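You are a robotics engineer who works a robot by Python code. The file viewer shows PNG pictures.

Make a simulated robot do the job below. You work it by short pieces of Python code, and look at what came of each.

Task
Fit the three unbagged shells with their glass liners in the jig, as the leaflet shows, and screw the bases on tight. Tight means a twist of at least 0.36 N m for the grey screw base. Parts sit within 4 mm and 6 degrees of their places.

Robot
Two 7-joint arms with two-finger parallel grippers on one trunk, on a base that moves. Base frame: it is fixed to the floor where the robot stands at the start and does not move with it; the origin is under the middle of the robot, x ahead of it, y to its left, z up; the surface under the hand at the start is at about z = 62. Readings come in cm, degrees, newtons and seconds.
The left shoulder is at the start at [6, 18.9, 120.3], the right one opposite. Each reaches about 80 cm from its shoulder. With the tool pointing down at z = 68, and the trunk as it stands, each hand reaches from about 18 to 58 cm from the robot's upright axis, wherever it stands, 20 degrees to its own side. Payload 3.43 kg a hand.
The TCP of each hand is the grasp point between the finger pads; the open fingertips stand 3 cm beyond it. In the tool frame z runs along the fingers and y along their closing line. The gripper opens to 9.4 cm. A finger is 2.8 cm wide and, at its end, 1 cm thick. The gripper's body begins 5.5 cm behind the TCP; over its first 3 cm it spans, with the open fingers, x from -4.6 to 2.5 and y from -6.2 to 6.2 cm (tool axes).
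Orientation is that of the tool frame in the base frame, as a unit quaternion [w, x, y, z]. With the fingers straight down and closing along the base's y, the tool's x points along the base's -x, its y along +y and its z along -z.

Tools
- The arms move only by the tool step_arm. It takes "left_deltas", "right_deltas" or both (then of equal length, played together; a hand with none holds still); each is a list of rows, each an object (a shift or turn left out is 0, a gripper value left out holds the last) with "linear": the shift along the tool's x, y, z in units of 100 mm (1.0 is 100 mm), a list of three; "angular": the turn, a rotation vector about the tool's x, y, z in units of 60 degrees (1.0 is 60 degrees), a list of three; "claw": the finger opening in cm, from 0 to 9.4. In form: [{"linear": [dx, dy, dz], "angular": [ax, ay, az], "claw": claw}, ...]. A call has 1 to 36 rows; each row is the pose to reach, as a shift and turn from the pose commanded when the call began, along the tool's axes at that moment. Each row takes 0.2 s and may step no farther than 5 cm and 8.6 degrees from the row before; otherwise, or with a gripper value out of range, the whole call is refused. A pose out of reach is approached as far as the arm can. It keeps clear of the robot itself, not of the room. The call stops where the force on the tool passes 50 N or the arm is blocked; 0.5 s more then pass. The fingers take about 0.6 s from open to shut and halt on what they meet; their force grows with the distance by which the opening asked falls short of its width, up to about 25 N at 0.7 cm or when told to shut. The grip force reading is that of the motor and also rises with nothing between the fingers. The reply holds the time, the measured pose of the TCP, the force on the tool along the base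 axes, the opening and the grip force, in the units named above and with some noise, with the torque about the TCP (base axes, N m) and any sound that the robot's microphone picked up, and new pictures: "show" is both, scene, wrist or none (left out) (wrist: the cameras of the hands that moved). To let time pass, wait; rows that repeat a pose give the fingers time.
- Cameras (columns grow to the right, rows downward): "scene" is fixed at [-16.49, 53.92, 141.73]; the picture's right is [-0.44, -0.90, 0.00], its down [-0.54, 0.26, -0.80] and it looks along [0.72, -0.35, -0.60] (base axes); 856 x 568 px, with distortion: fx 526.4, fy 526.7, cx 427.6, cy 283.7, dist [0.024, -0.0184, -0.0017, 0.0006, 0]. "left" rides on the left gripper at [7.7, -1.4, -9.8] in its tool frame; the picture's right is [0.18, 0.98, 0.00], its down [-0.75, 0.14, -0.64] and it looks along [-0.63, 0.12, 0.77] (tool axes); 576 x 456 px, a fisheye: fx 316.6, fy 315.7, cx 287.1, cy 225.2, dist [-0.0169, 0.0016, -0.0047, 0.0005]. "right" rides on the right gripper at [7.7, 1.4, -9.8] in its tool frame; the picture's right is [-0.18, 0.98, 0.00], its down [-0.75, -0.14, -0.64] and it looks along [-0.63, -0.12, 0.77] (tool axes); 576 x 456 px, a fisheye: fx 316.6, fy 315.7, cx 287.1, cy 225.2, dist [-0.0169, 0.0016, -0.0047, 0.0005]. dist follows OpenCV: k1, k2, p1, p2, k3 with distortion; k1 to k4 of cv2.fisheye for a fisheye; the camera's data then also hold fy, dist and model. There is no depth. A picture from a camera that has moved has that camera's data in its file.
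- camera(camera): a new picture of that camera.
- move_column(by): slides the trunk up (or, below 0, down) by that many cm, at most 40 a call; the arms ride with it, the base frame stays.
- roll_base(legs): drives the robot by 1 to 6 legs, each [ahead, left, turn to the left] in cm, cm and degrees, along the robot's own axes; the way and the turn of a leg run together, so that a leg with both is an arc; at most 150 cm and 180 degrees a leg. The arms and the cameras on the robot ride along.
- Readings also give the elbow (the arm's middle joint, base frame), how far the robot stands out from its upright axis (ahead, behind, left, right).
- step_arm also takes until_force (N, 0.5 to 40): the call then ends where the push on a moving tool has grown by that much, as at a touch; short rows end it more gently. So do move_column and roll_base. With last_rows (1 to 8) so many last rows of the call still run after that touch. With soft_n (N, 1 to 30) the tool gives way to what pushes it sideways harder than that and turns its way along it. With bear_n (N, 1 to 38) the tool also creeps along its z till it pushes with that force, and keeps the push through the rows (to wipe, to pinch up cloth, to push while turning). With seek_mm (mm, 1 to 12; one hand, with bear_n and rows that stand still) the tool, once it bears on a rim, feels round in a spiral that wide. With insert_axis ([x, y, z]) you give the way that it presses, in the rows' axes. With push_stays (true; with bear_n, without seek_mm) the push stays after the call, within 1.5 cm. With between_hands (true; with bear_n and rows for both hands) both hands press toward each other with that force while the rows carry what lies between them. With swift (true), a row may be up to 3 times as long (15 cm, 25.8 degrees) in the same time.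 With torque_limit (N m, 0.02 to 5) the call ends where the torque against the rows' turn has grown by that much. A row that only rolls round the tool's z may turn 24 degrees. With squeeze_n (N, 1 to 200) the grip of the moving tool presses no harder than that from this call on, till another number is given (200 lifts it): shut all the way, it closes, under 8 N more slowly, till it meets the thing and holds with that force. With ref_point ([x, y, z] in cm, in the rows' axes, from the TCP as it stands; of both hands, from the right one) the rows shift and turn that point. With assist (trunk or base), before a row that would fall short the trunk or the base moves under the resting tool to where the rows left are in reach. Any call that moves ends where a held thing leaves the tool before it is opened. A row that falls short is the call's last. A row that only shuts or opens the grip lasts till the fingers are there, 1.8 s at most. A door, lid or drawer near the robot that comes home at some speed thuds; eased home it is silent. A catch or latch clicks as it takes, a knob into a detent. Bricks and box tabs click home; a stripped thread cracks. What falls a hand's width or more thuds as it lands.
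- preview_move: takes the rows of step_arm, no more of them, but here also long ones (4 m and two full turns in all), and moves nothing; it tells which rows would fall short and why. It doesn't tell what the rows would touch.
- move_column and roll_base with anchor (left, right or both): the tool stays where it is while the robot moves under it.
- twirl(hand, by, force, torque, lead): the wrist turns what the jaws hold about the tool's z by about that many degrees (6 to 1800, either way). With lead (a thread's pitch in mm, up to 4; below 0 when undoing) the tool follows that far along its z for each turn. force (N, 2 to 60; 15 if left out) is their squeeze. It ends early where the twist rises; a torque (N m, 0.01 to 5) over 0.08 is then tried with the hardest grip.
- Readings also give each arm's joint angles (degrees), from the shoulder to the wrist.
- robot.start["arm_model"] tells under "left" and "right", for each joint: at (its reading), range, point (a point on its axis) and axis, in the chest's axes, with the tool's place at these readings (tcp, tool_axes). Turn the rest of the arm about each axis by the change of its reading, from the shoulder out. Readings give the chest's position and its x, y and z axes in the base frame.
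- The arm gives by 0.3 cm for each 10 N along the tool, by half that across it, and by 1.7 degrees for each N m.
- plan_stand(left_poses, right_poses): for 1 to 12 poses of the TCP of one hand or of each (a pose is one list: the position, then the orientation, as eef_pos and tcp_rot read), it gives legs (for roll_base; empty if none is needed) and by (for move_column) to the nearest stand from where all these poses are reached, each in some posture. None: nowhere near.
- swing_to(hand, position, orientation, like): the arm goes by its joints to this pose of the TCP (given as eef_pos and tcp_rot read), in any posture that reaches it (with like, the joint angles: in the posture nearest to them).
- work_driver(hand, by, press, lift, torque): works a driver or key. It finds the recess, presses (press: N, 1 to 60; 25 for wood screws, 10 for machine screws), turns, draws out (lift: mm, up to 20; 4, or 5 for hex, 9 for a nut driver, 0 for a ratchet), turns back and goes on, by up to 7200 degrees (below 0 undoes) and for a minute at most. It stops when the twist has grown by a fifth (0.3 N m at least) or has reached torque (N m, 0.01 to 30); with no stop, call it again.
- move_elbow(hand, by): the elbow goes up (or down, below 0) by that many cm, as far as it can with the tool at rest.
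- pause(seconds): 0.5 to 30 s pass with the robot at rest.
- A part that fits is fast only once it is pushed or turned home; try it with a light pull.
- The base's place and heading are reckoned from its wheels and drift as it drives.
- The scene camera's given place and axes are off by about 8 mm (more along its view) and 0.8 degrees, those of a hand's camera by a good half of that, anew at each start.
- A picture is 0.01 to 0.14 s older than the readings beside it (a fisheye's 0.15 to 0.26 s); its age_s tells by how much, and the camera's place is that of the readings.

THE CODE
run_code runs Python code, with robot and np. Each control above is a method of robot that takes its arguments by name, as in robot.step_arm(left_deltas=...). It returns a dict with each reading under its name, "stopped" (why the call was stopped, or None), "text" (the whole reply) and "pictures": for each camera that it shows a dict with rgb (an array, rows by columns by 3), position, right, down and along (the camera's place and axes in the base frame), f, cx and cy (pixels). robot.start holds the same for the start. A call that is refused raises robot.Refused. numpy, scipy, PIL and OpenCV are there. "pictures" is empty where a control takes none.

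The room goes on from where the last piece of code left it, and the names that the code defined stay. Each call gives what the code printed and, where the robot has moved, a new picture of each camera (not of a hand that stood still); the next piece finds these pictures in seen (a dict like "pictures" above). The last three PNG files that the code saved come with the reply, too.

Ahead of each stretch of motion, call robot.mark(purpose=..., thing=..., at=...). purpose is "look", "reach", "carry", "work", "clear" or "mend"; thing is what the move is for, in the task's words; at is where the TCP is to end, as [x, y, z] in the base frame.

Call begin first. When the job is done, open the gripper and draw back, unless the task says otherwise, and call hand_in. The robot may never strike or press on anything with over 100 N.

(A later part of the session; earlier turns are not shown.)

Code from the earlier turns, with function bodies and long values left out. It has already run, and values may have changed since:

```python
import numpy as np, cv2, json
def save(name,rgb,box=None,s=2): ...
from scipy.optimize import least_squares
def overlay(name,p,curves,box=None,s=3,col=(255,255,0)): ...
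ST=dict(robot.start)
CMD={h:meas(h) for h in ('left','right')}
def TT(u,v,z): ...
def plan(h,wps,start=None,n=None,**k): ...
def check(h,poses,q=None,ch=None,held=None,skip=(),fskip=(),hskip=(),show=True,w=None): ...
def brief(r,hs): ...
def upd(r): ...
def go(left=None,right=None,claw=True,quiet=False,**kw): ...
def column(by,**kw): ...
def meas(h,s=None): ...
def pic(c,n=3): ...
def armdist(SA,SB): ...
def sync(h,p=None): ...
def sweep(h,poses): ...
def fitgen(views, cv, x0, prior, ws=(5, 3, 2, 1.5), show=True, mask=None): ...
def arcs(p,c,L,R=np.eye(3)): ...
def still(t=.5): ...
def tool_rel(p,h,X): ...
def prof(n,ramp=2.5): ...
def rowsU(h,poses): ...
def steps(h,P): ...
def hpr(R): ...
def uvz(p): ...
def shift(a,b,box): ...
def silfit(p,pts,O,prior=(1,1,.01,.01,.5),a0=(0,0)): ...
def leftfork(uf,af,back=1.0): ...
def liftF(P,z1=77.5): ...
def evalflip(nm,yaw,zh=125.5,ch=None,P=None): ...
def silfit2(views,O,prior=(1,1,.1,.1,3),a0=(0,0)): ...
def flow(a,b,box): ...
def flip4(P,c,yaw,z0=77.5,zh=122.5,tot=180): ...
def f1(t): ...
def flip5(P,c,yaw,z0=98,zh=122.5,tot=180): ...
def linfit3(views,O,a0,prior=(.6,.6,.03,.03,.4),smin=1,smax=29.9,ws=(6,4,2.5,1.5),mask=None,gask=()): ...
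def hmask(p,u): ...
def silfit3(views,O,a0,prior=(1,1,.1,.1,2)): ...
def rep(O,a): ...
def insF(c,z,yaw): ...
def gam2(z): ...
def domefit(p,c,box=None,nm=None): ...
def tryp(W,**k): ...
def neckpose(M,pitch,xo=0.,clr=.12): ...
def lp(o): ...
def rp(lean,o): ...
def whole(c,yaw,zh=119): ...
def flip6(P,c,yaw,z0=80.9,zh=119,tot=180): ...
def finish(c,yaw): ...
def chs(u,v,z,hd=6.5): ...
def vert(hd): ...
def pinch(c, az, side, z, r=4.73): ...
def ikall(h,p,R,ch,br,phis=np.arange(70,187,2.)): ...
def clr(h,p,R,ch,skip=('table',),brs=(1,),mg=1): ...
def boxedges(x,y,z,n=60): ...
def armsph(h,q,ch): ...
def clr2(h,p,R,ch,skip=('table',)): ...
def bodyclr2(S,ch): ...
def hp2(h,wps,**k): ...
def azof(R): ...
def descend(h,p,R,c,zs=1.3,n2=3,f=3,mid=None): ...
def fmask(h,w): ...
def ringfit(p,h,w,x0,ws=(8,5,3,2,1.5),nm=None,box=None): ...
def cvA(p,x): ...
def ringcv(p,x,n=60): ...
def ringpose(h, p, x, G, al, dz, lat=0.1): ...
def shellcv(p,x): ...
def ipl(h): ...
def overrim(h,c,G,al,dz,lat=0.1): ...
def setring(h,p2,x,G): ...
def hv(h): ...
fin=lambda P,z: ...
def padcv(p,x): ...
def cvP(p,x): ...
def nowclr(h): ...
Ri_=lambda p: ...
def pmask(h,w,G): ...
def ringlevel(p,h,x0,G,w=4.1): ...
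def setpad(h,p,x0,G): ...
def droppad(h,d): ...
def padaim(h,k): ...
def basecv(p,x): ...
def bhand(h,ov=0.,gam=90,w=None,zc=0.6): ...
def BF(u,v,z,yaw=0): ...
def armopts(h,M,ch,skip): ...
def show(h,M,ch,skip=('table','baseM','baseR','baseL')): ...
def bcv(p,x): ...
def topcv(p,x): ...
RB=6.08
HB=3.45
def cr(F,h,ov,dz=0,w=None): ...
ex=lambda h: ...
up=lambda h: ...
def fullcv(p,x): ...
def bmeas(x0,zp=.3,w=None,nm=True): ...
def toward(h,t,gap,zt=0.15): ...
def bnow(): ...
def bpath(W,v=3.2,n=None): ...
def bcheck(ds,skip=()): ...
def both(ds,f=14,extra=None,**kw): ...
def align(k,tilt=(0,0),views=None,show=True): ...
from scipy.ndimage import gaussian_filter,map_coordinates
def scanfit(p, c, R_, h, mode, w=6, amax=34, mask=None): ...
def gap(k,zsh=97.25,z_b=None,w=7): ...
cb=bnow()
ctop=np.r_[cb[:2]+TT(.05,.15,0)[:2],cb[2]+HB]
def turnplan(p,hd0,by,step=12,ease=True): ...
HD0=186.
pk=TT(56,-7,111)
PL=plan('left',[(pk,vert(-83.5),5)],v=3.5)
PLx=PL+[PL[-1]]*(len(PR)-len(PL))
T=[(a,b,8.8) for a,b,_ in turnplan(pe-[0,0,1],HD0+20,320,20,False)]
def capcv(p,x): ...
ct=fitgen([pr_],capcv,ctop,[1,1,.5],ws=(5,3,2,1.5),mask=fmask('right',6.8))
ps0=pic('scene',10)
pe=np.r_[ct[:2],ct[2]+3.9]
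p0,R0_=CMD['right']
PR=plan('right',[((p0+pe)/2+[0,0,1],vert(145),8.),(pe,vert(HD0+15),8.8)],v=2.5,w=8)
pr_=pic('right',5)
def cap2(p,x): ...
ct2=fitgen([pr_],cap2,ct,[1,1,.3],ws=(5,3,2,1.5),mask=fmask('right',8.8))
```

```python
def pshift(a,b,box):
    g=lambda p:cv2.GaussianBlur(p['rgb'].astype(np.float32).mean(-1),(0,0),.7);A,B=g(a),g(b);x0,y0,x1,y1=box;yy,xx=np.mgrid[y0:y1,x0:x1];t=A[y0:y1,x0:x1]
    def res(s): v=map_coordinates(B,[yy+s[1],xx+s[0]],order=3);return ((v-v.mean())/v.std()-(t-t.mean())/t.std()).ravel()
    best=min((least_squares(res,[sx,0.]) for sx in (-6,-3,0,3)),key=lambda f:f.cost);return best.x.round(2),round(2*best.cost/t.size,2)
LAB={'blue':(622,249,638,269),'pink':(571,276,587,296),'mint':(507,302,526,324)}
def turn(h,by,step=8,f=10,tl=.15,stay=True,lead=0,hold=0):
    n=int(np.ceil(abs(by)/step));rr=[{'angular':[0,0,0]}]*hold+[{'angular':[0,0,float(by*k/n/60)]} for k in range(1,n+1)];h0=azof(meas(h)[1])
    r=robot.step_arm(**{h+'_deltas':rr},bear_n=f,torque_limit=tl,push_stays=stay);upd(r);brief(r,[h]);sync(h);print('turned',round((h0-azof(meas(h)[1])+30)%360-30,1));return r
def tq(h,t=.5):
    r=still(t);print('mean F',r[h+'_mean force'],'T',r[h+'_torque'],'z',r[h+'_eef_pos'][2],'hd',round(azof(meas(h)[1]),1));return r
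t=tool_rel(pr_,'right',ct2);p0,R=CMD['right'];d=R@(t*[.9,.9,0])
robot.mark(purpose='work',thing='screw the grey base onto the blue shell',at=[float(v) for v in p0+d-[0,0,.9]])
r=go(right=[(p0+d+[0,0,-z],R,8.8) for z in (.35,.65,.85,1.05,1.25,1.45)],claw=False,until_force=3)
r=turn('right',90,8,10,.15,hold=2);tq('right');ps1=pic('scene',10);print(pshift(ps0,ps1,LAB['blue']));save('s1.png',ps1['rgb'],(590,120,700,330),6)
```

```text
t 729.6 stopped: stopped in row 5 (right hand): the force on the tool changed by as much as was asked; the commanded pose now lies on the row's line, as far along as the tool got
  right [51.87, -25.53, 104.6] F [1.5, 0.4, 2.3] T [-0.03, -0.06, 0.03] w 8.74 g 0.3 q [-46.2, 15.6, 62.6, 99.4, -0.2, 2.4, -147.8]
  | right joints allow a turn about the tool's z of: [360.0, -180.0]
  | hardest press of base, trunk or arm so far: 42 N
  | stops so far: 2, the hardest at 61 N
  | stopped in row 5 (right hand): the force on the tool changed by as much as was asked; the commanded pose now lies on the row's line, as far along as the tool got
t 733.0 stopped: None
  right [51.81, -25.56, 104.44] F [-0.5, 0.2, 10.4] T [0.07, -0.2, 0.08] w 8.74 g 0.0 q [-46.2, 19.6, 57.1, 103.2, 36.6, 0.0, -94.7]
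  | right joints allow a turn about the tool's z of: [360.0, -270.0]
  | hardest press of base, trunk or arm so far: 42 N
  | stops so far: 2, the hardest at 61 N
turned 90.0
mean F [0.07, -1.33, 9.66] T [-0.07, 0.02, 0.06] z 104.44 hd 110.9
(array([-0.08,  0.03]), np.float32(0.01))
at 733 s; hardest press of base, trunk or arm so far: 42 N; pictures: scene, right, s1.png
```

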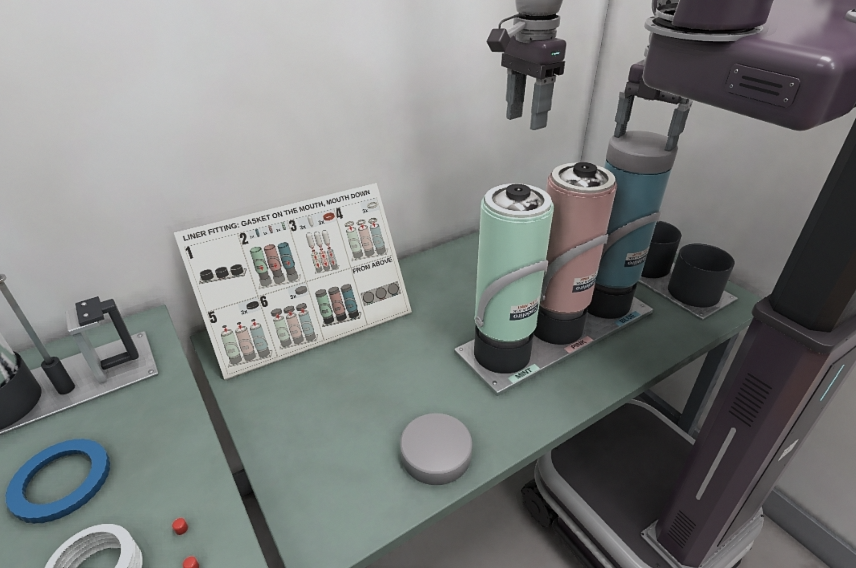

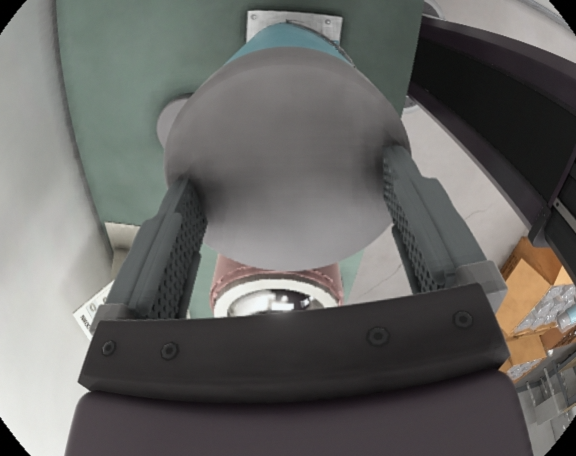

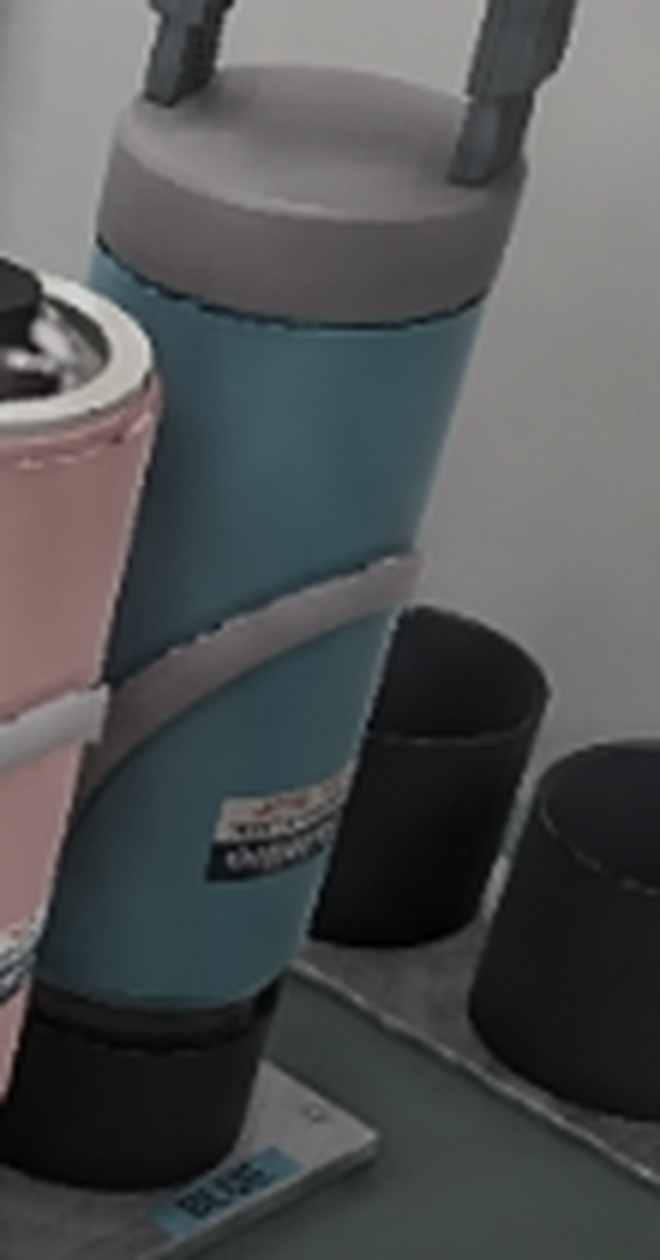

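```python
r=turn('right',176,8,10,.12);tq('right');ps1=pic('scene',10);print(pshift(ps0,ps1,LAB['blue']));save('s1.png',ps1['rgb'],(590,120,700,330),6)
```

```text
t 738.3 stopped: None
  right [51.86, -25.43, 104.39] F [0.2, 1.9, 8.1] T [0.01, 0.07, 0.06] w 8.74 g 0.1 q [-46.3, 19.3, 58.0, 102.5, 116.2, 0.1, 1.8]
  | right joints allow a turn about the tool's z of: [210.0, -360.0]
  | hardest press of base, trunk or arm so far: 42 N
  | stops so far: 2, the hardest at 61 N
turned 176.0
mean F [-0.06, 1.84, 8.46] T [-0.03, 0.07, -0.01] z 104.39 hd -65.1
(array([-0.56, -0.02]), np.float32(0.02))
at 739 s; hardest press of base, trunk or arm so far: 42 N; pictures: scene, right, s1.png
```

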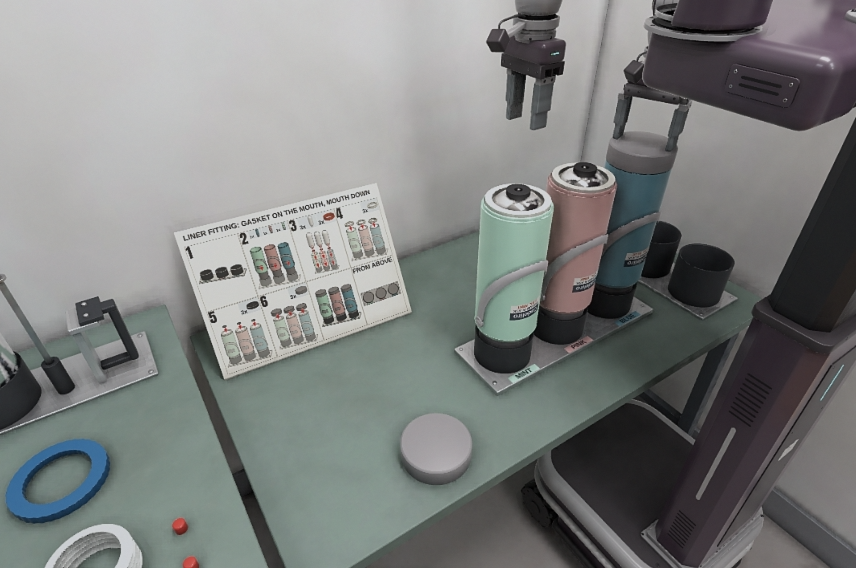

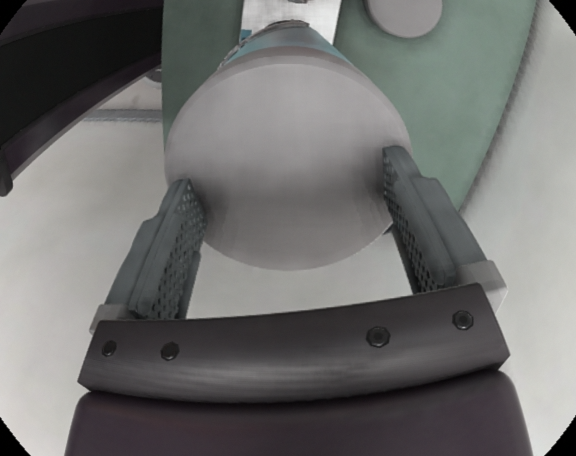

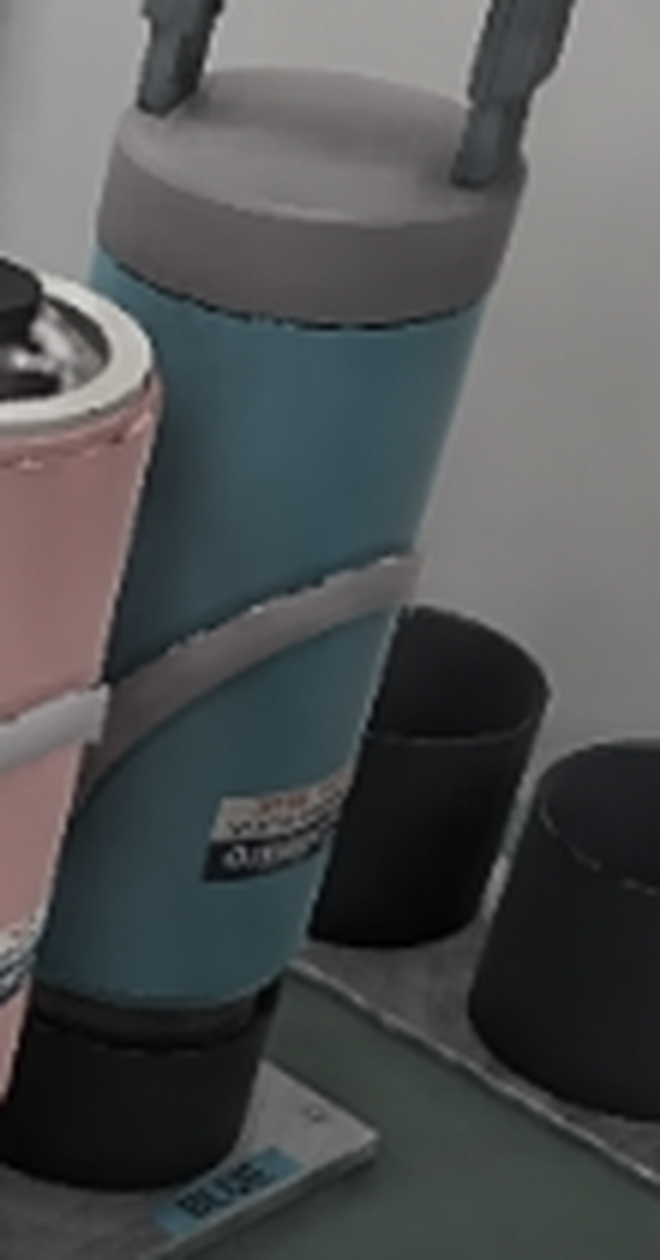

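```python
print(robot.preview_move(right_deltas=[{'angular':[0,0,k*20/60]} for k in range(1,10)])['text'])
r=turn('right',184,8,10,.12);tq('right');ps1=pic('scene',10);print(pshift(ps0,ps1,LAB['blue']));save('s1.png',ps1['rgb'],(590,120,700,330),6)
```

```text
every row is in reach
t 743.9 stopped: None
  right [51.77, -25.68, 104.13] F [0.3, -0.5, 8.2] T [0.08, -0.01, 0.01] w 8.74 g 0.4 q [-46.2, 19.6, 58.2, 102.1, 165.1, 0.0, 136.8]
  | right joints allow a turn about the tool's z of: [30.0, -360.0]
  | hardest press of base, trunk or arm so far: 42 N
  | stops so far: 2, the hardest at 61 N
turned 184.0
mean F [-0.04, 0.22, 8.31] T [0.04, 0.0, 0.04] z 104.13 hd 110.7
(array([-0.77,  0.03]), np.float32(0.01))
at 744 s; hardest press of base, trunk or arm so far: 42 N; pictures: scene, right, s1.png
```

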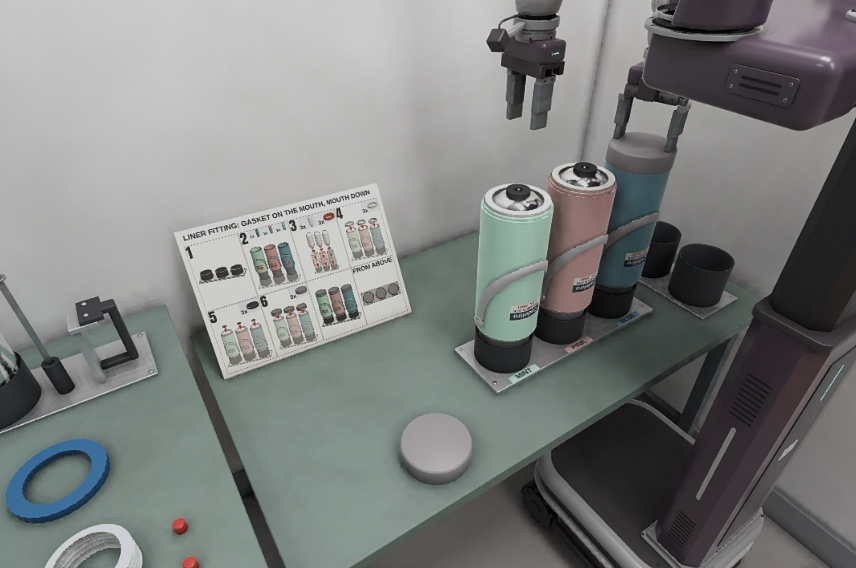

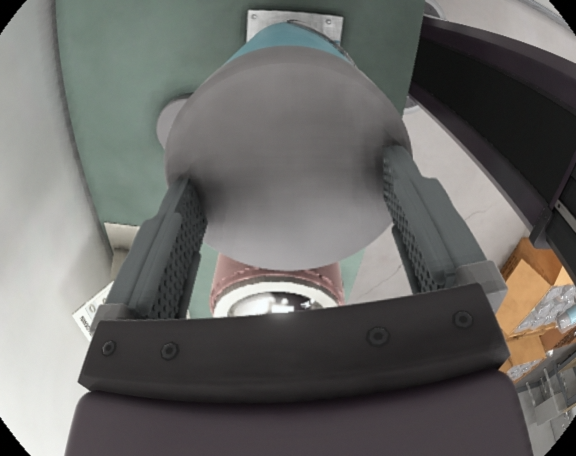

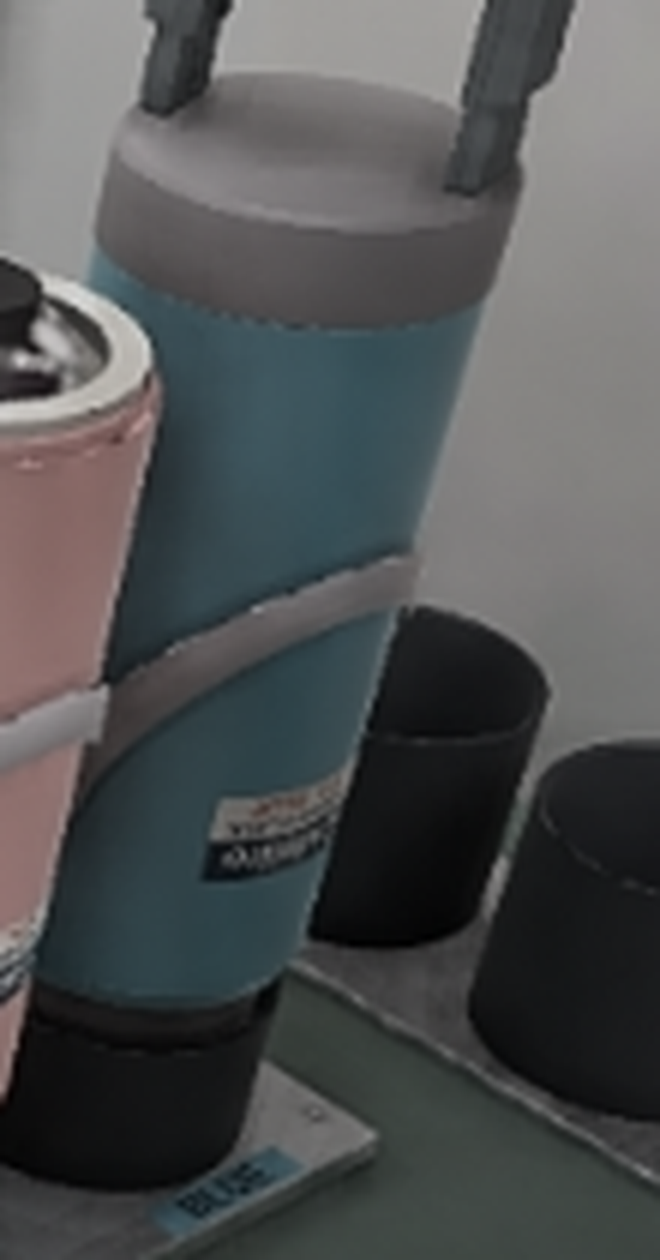

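```python
print([k for k in robot.camera(camera='scene').keys()])
def rewind(h,by,up=.9):
    n=int(np.ceil(by/23.5));rr=[{'linear':[0,0,-up/10]}]+[{'linear':[0,0,-up/10],'angular':[0,0,float(-by*s/60)]} for s in np.r_[.5*by/n/by,(np.arange(1,n+1))/n]]
    r=robot.step_arm(**{h+'_deltas':rr});upd(r);brief(r,[h]);sync(h);return r
r=rewind('right',440);still();pr_=pic('right',5)
ct2=fitgen([pr_],cap2,ct2-[0,0,.4],[1,1,.3],ws=(5,3,2,1.5),mask=fmask('right',8.8));t=tool_rel(pr_,'right',ct2);print(uvz(ct2),t.round(2));overlay('r.png',pr_,[cap2(pr_,ct2)[0]],(130,20,450,300),3);print(hpr(CMD['right'][1]))
```

```text
['stopped', 'text', 'taken', 'pictures']
Traceback (most recent call last):
  File "code408", line 5, in <module>
    r=rewind('right',440);still();pr_=pic('right',5)
  File "code408", line 4, in rewind
    r=robot.step_arm(**{h+'_deltas':rr});upd(r);brief(r,[h]);sync(h);return r
Refused: -6.947368421052631 is not a number from -6.66667 to 6.66667
at 744 s; hardest press of base, trunk or arm so far: 42 N; pictures: none, as the robot has not moved
```

```python
r=rewind('right',396);still();pr_=pic('right',5)
ct2=fitgen([pr_],cap2,ct2-[0,0,.4],[1,1,.3],ws=(5,3,2,1.5),mask=fmask('right',8.8));t=tool_rel(pr_,'right',ct2);print(uvz(ct2),t.round(2));overlay('r.png',pr_,[cap2(pr_,ct2)[0]],(130,20,450,300),3);print(hpr(CMD['right'][1]))
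```

```text
t 748.7 stopped: None
  right [51.8, -25.43, 104.76] F [-0.3, 0.2, -0.7] T [0.02, -0.01, -0.03] w 8.73 g 0.1 q [-46.3, 27.9, 47.6, 108.7, -1.0, -4.2, -93.3]
  | right joints allow a turn about the tool's z of: [360.0, -240.0]
  | hardest press of base, trunk or arm so far: 42 N
  | stops so far: 2, the hardest at 61 N
fit [ 52.16 -24.78 101.42] cost 0.22 32
[ 49.02 -30.53 101.42] [-0.01  0.01  3.55]
[-150.96702603   89.8379861    61.91321771]
at 749 s; hardest press of base, trunk or arm so far: 42 N; pictures: scene, right, r.png
```

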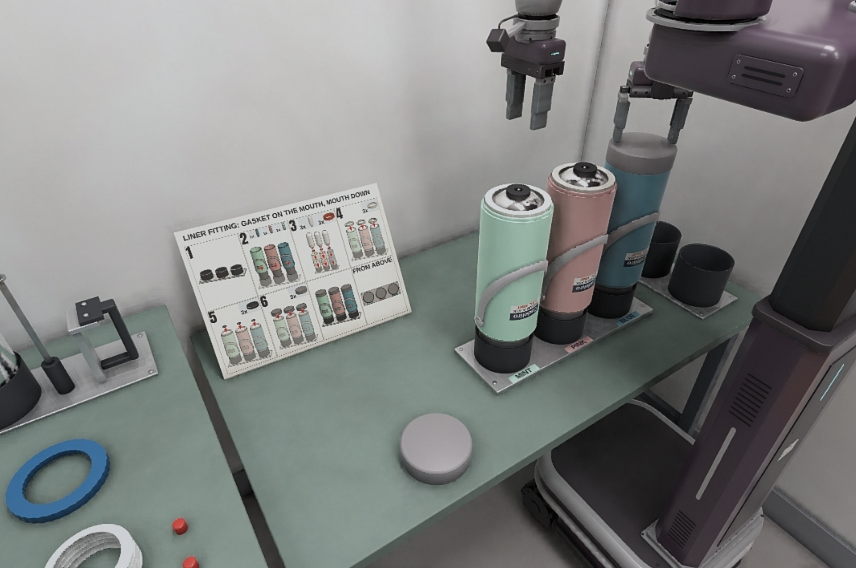

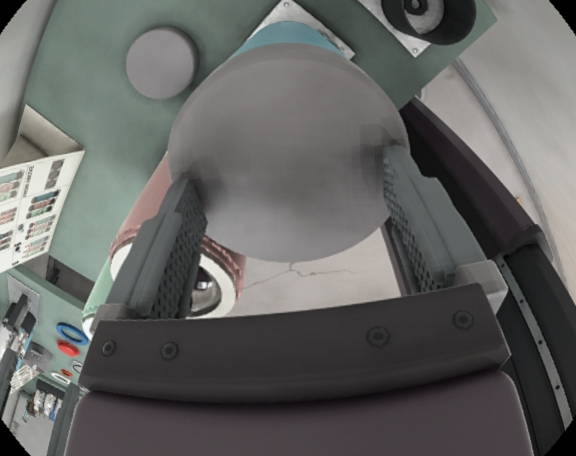

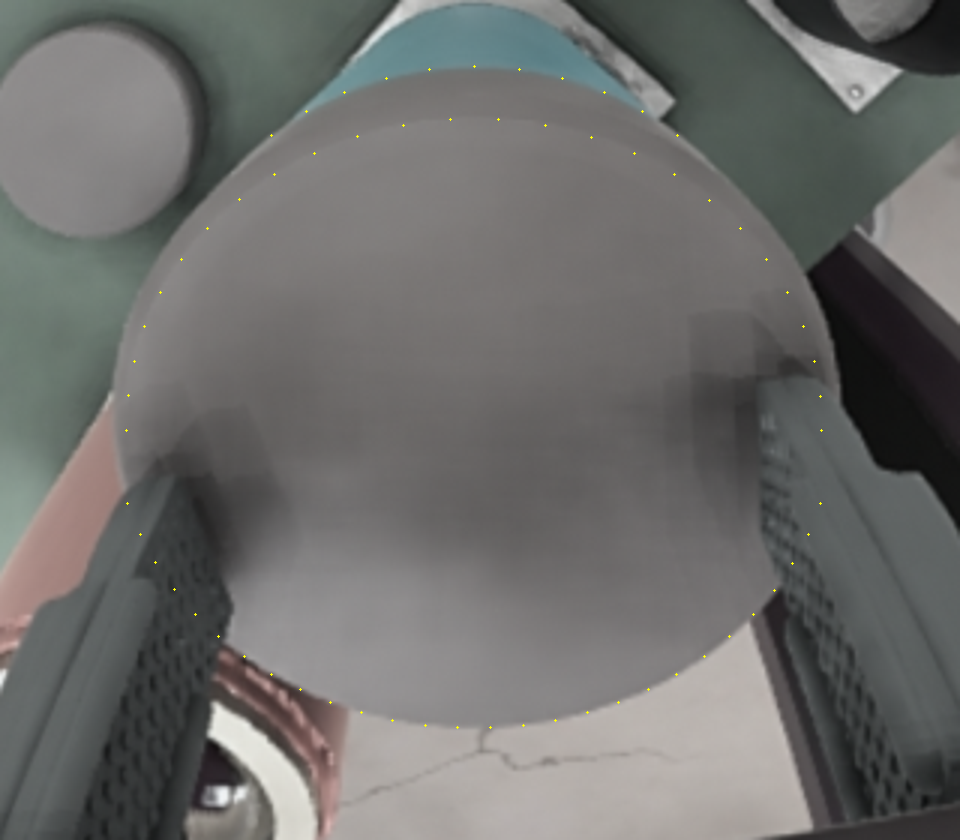

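```python
r=turn('right',124,4,20,.15,hold=4);tq('right');ps1=pic('scene',10);print(pshift(ps0,ps1,LAB['blue']));save('s1.png',ps1['rgb'],(590,120,700,330),6)
```

```text
t 756.5 stopped: stopped in row 30 (right hand): the torque grew by the amount asked; the commanded pose is now the measured one
  right [51.93, -25.52, 104.17] F [0.5, -0.5, 1.8] T [0.03, 0.01, 0.03] w 8.74 g 0.1 q [-46.3, 28.0, 49.5, 106.7, 0.1, -4.2, 4.7]
  | right joints allow a turn about the tool's z of: [330.0, -340.0]
  | hardest press of base, trunk or arm so far: 42 N
  | stops so far: 2, the hardest at 61 N
  | stopped in row 30 (right hand): the torque grew by the amount asked; the commanded pose is now the measured one
turned 99.0
mean F [-0.73, -0.14, 0.93] T [0.05, 0.0, 0.0] z 104.17 hd 48.0
(array([-0.93,  0.04]), np.float32(0.01))
at 757 s; hardest press of base, trunk or arm so far: 42 N; pictures: scene, right, s1.png
```

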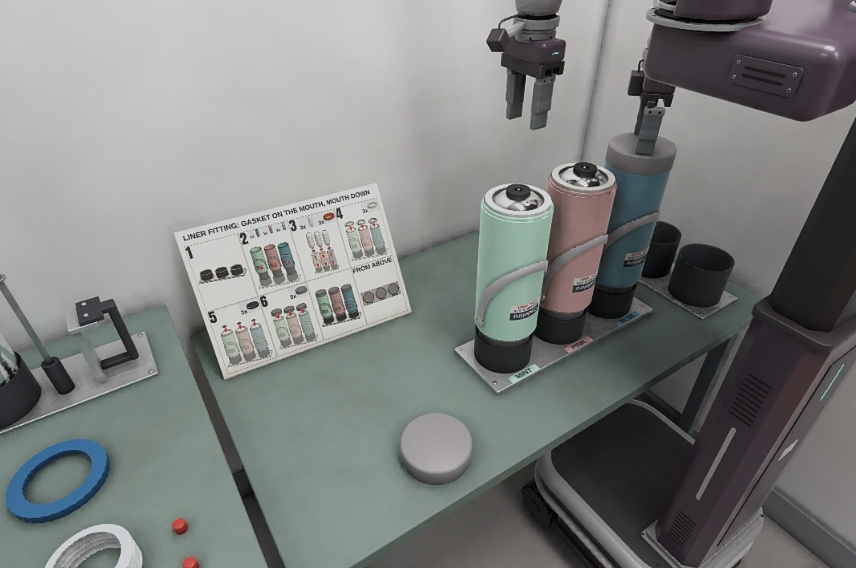

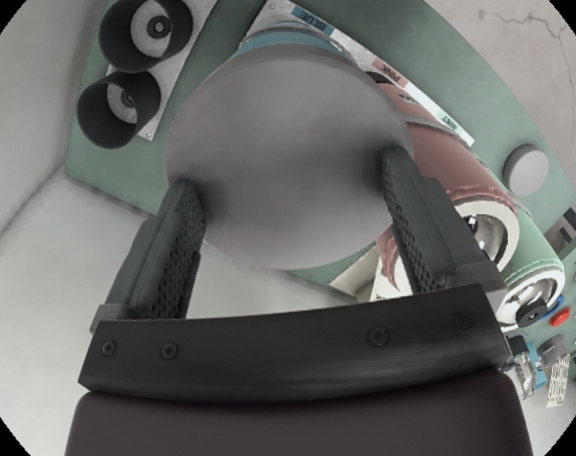

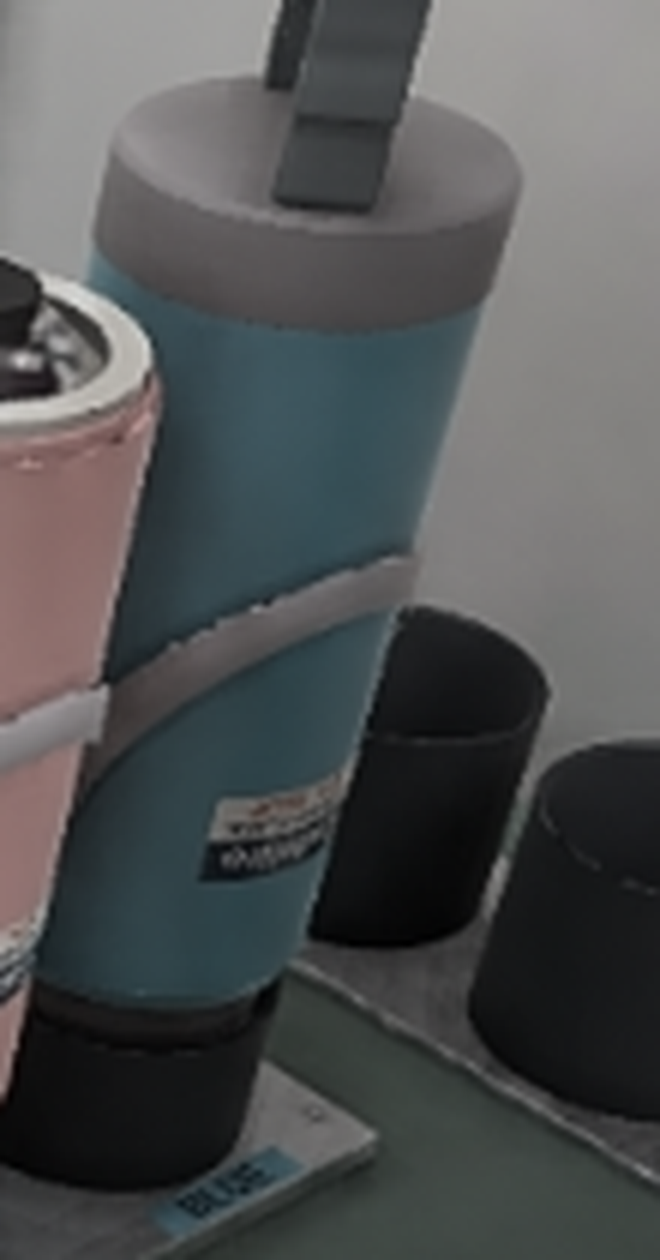

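```python
def tight(h,k,ref,by,f=28,hold=0,tl=.6,step=2):
    n=int(np.ceil(by/step));rr=[{'angular':[0,0,0]}]*hold+[{'angular':[0,0,float(by*j/n/60)]} for j in range(1,n+1)]
    r=robot.step_arm(**{h+'_deltas':rr},bear_n=f,torque_limit=tl,push_stays=True);upd(r);sync(h);p=pic('scene',6);s=pshift(ref,p,LAB[k])
    print('stopped',r['stopped'],'F',r[h+'_wrist_force'],'T',r[h+'_torque'],'hd',round(azof(meas(h)[1]),1),'z',r[h+'_eef_pos'][2],'label',s,[l for l in r['text'].split('\n') if 'heard' in l or 'sound' in l or 'crack' in l or 'click' in l]);return r,s[0][0]
r,s=tight('right','blue',ps0,6,hold=4)
if not r['stopped'] and r['right_torque'][2]<.4 and s>-1.6: r,s=tight('right','blue',ps0,6)
```

```text
stopped None F [-0.9, -2.3, 26.0] T [-0.04, 0.06, 0.13] hd 42.1 z 104.16 label (array([-1.06,  0.07]), np.float32(0.03)) []
stopped None F [0.2, -2.1, 26.4] T [-0.04, 0.06, 0.14] hd 36.0 z 104.15 label (array([-1.1 ,  0.08]), np.float32(0.03)) []
at 760 s; hardest press of base, trunk or arm so far: 42 N; pictures: scene, right
```

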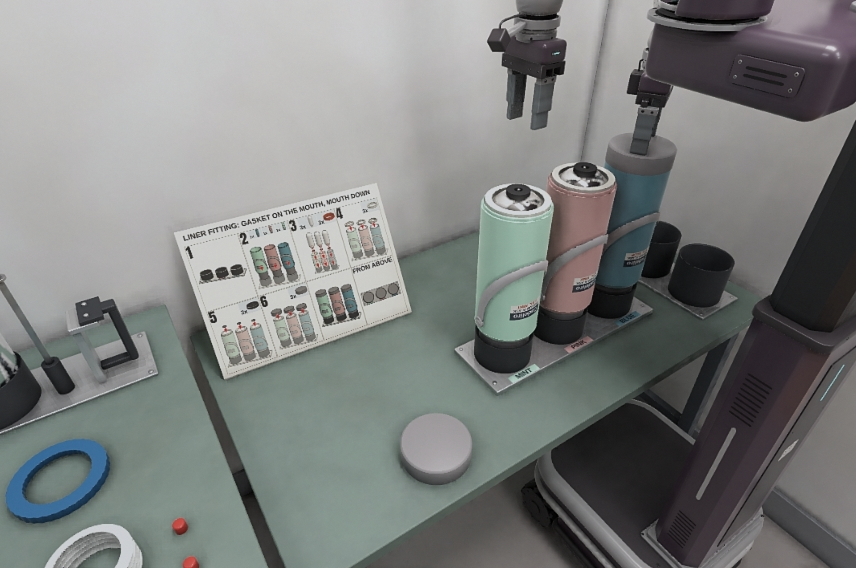

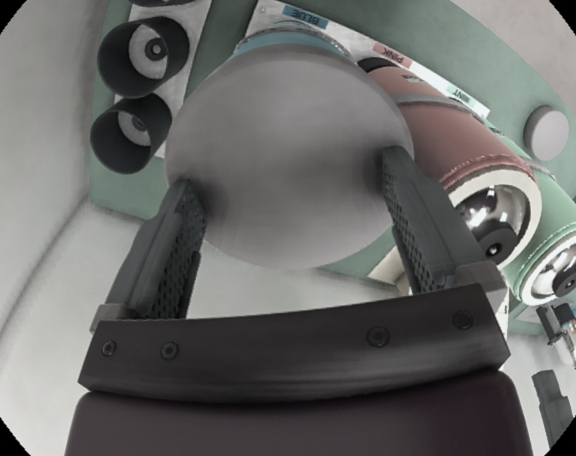

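```python
for k in range(5):
    r,s=tight('right','blue',ps0,20,step=4,tl=.35)
    if r['stopped'] or r['right_torque'][2]>.27 or s<-2: break
```

```text
stopped None F [0.4, -2.4, 25.8] T [-0.04, 0.06, 0.31] hd 16.5 z 104.14 label (array([-1.48,  0.23]), np.float32(0.05)) []
at 762 s; hardest press of base, trunk or arm so far: 42 N; pictures: scene, right
```

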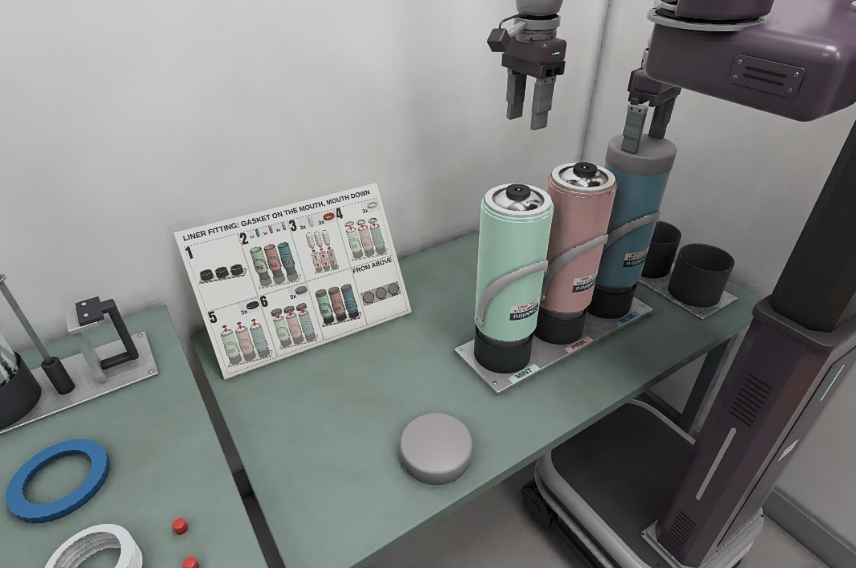

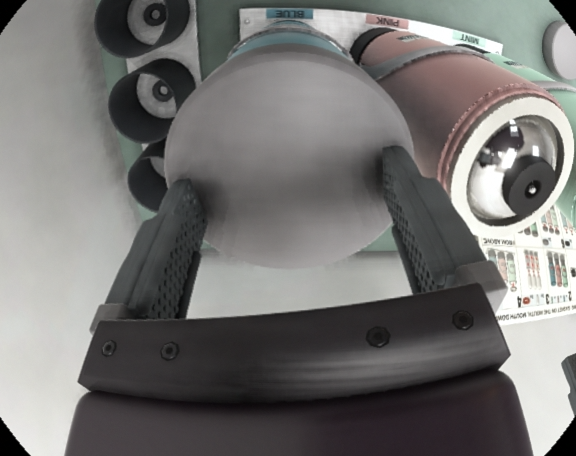

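```python
s0=s
for k in range(4):
    r,s=tight('right','blue',ps0,8,f=36,step=2.7,tl=.35,hold=2 if k==0 else 0)
    if r['stopped'] or r['right_torque'][2]>.5 or s<s0-.7: break
    s0=s
```

```text
stopped None F [-0.5, -2.6, 35.8] T [-0.07, 0.11, 0.31] hd 8.9 z 104.11 label (array([-1.66,  0.35]), np.float32(0.06)) []
stopped None F [-1.7, -1.1, 36.5] T [-0.05, 0.12, 0.49] hd 0.8 z 104.1 label (array([-2.81,  0.49]), np.float32(0.08)) []
at 765 s; hardest press of base, trunk or arm so far: 42 N; pictures: scene, right
```

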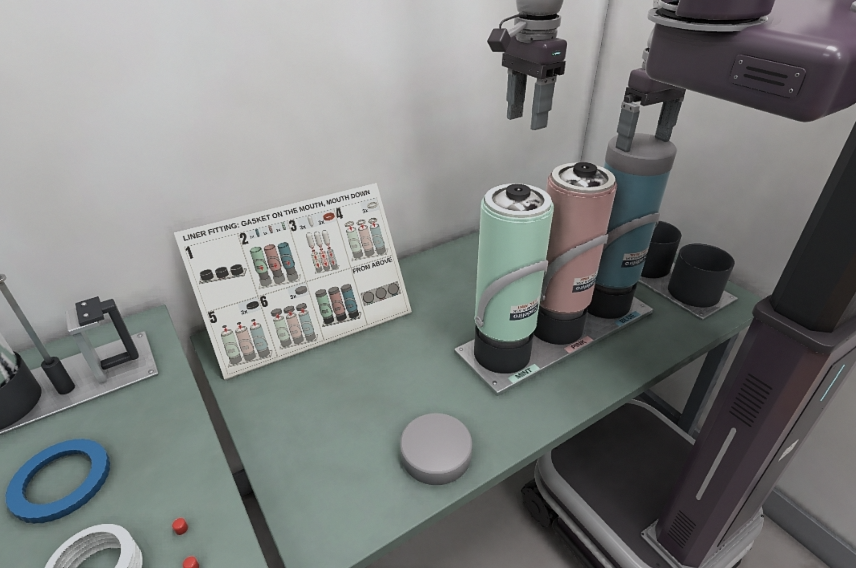

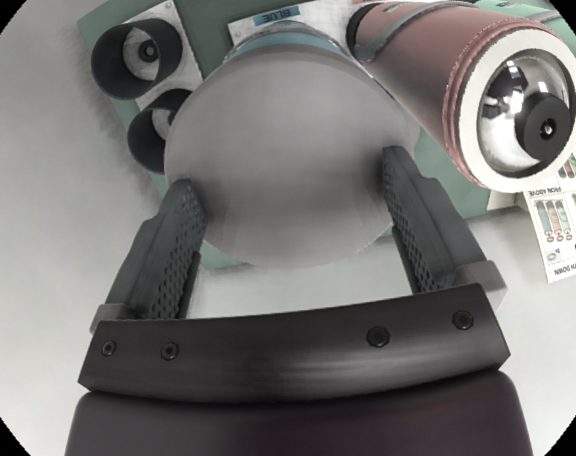

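```python
for k in range(3): r=tq('right')
p=pic('scene',8);print(pshift(ps0,p,LAB['blue']));save('s1.png',p['rgb'],(470,120,700,390),5)
pr_=pic('right',5);ct2=fitgen([pr_],cap2,ct2,[1,1,.3],ws=(5,3,2,1.5),mask=fmask('right',8.8));print(uvz(ct2),tool_rel(pr_,'right',ct2).round(2));print(r['text'])
```

```text
mean F [-1.99, -1.56, 34.83] T [-0.04, 0.14, 0.21] z 104.1 hd 0.5
mean F [-2.47, -1.3, 34.97] T [-0.03, 0.15, 0.2] z 104.1 hd 0.4
mean F [-2.5, -1.26, 35.13] T [0.0, 0.19, 0.2] z 104.1 hd 0.1
(array([-3.09,  0.55]), np.float32(0.08))
fit [ 51.97 -24.55 101.21] cost 0.46 38
[ 48.85 -30.28 101.21] [0.04 0.1  2.96]
clock: 766.0
left_eef_pos: [56.65, -1.61, 110.84]
left_tcp_rot: [0.001, 0.672, 0.741, 0.0]
left_wrist_force: [-0.3, -0.5, 0.2]
left_mean force: [0.11, -0.09, 0.37]
left_torque: [0.0, 0.01, 0.03]
left_width: 5.02
left_grasp_force: 0.0
left_joint angles: [8.5, 11.3, 49.9, 113.1, -0.7, 5.6, -97.9]
left_elbow: [50.8, -3.61, 158.07]
right_eef_pos: [51.81, -25.46, 104.1]
right_tcp_rot: [0.001, 0.007, 1.0, 0.0]
right_wrist_force: [-2.2, -1.3, 34.8]
right_mean force: [-2.5, -1.26, 35.13]
right_still pressing with: 36
right_torque: [0.0, 0.19, 0.2]
right_width: 8.73
right_grasp_force: 0.0
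right_joint angles: [-46.2, 27.4, 51.0, 105.1, -0.9, -3.5, 53.5]
right_elbow: [50.9, -26.95, 151.86]
trunk travel left (down, up): [-95.1, 3.9]
robot x, y, heading: [28.65, -26.98, 5.7]
stands out: [35.3, 26.3, 33.1, 28.1]
chest position: [28.41, -26.97, 137.84]
chest axes: [[0.9952, 0.0983, 0.001], [-0.0983, 0.9952, -0.0007], [-0.001, 0.0006, 1.0]]
hardest press of base, trunk or arm so far: 42 N
stops so far: 2, the hardest at 61 N
at 766 s; hardest press of base, trunk or arm so far: 42 N; pictures: scene, s1.png
```

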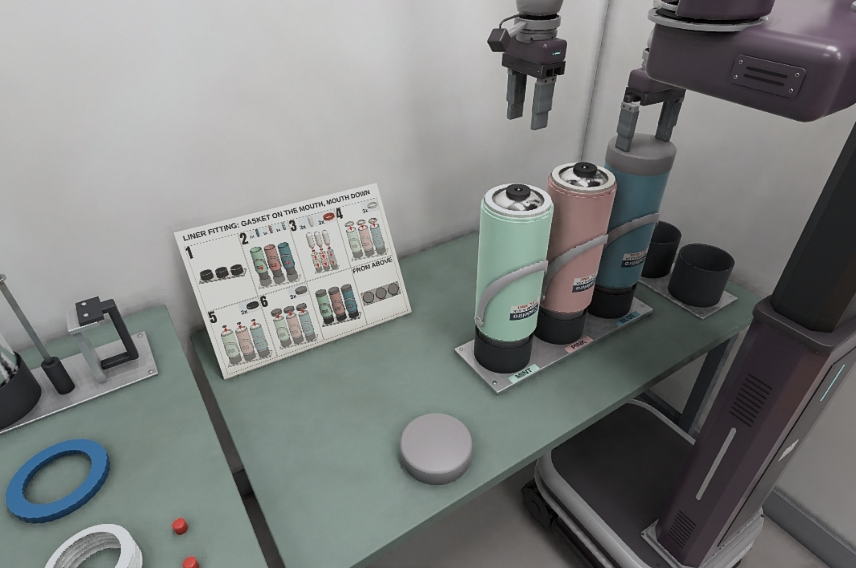

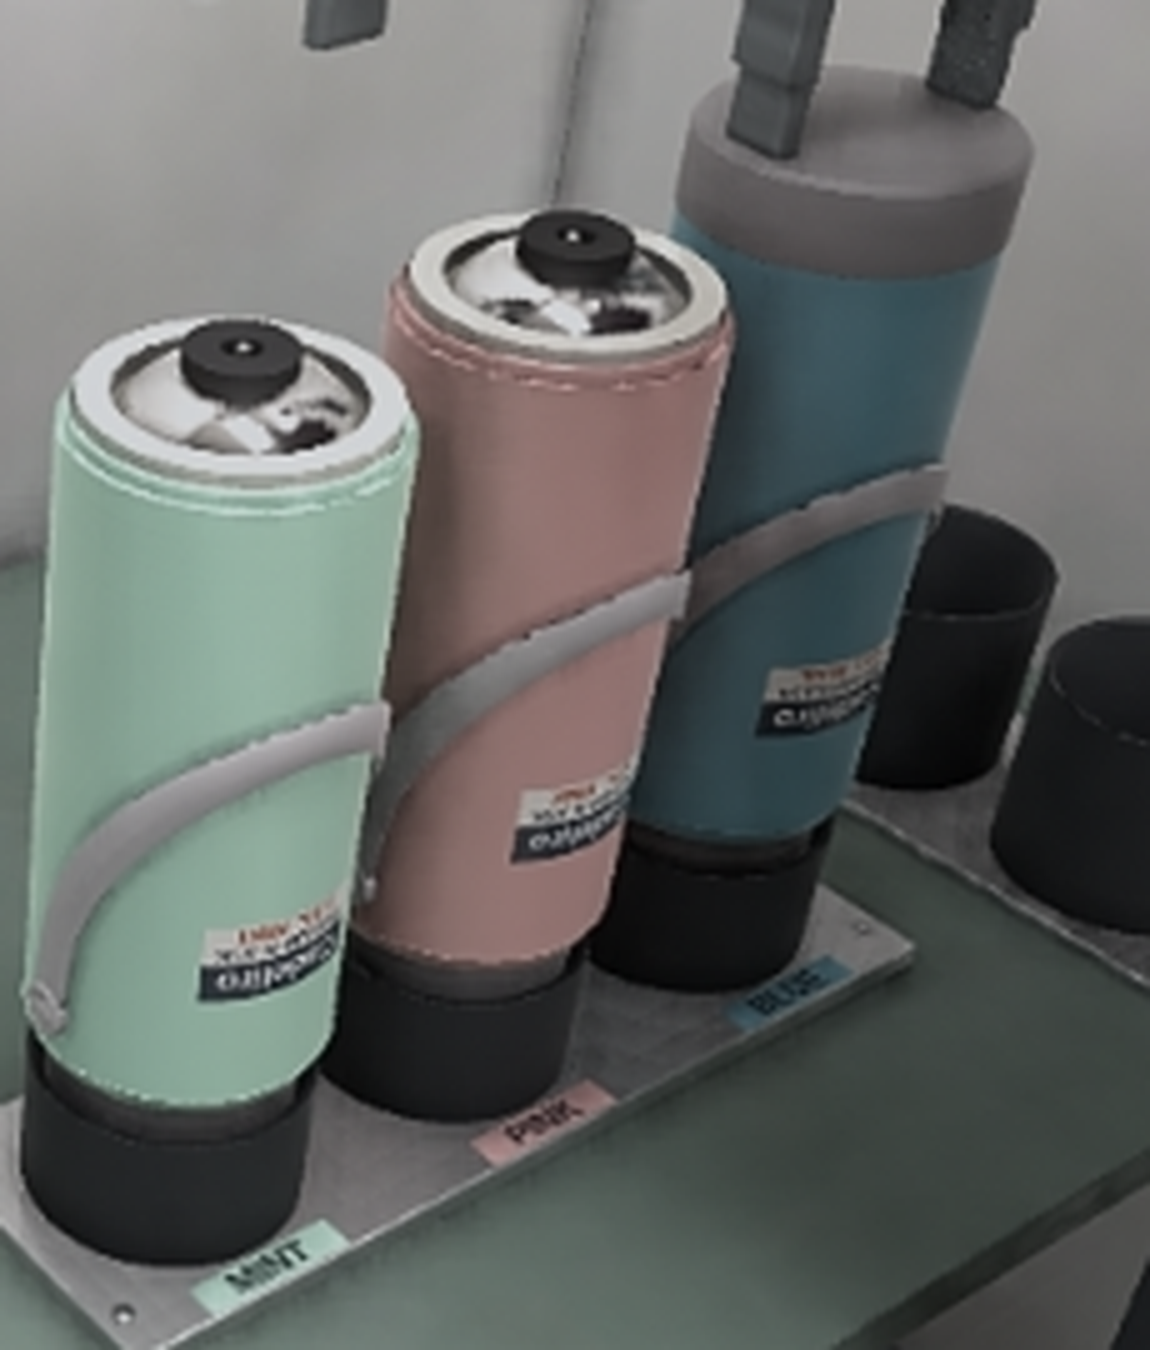

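```python
p=pic('scene',4);q=pic('right');l=pic('left')
from PIL import Image
Image.fromarray(p['rgb'].astype(np.uint8)).resize((1712,1136),Image.LANCZOS).save('s.png')
Image.fromarray(q['rgb'].astype(np.uint8)).resize((1152,912),Image.LANCZOS).save('r.png')
Image.fromarray(l['rgb'].astype(np.uint8)).resize((1152,912),Image.LANCZOS).save('l.png')
```

```text
at 766 s; hardest press of base, trunk or arm so far: 42 N; pictures: s.png, r.png, l.png
```

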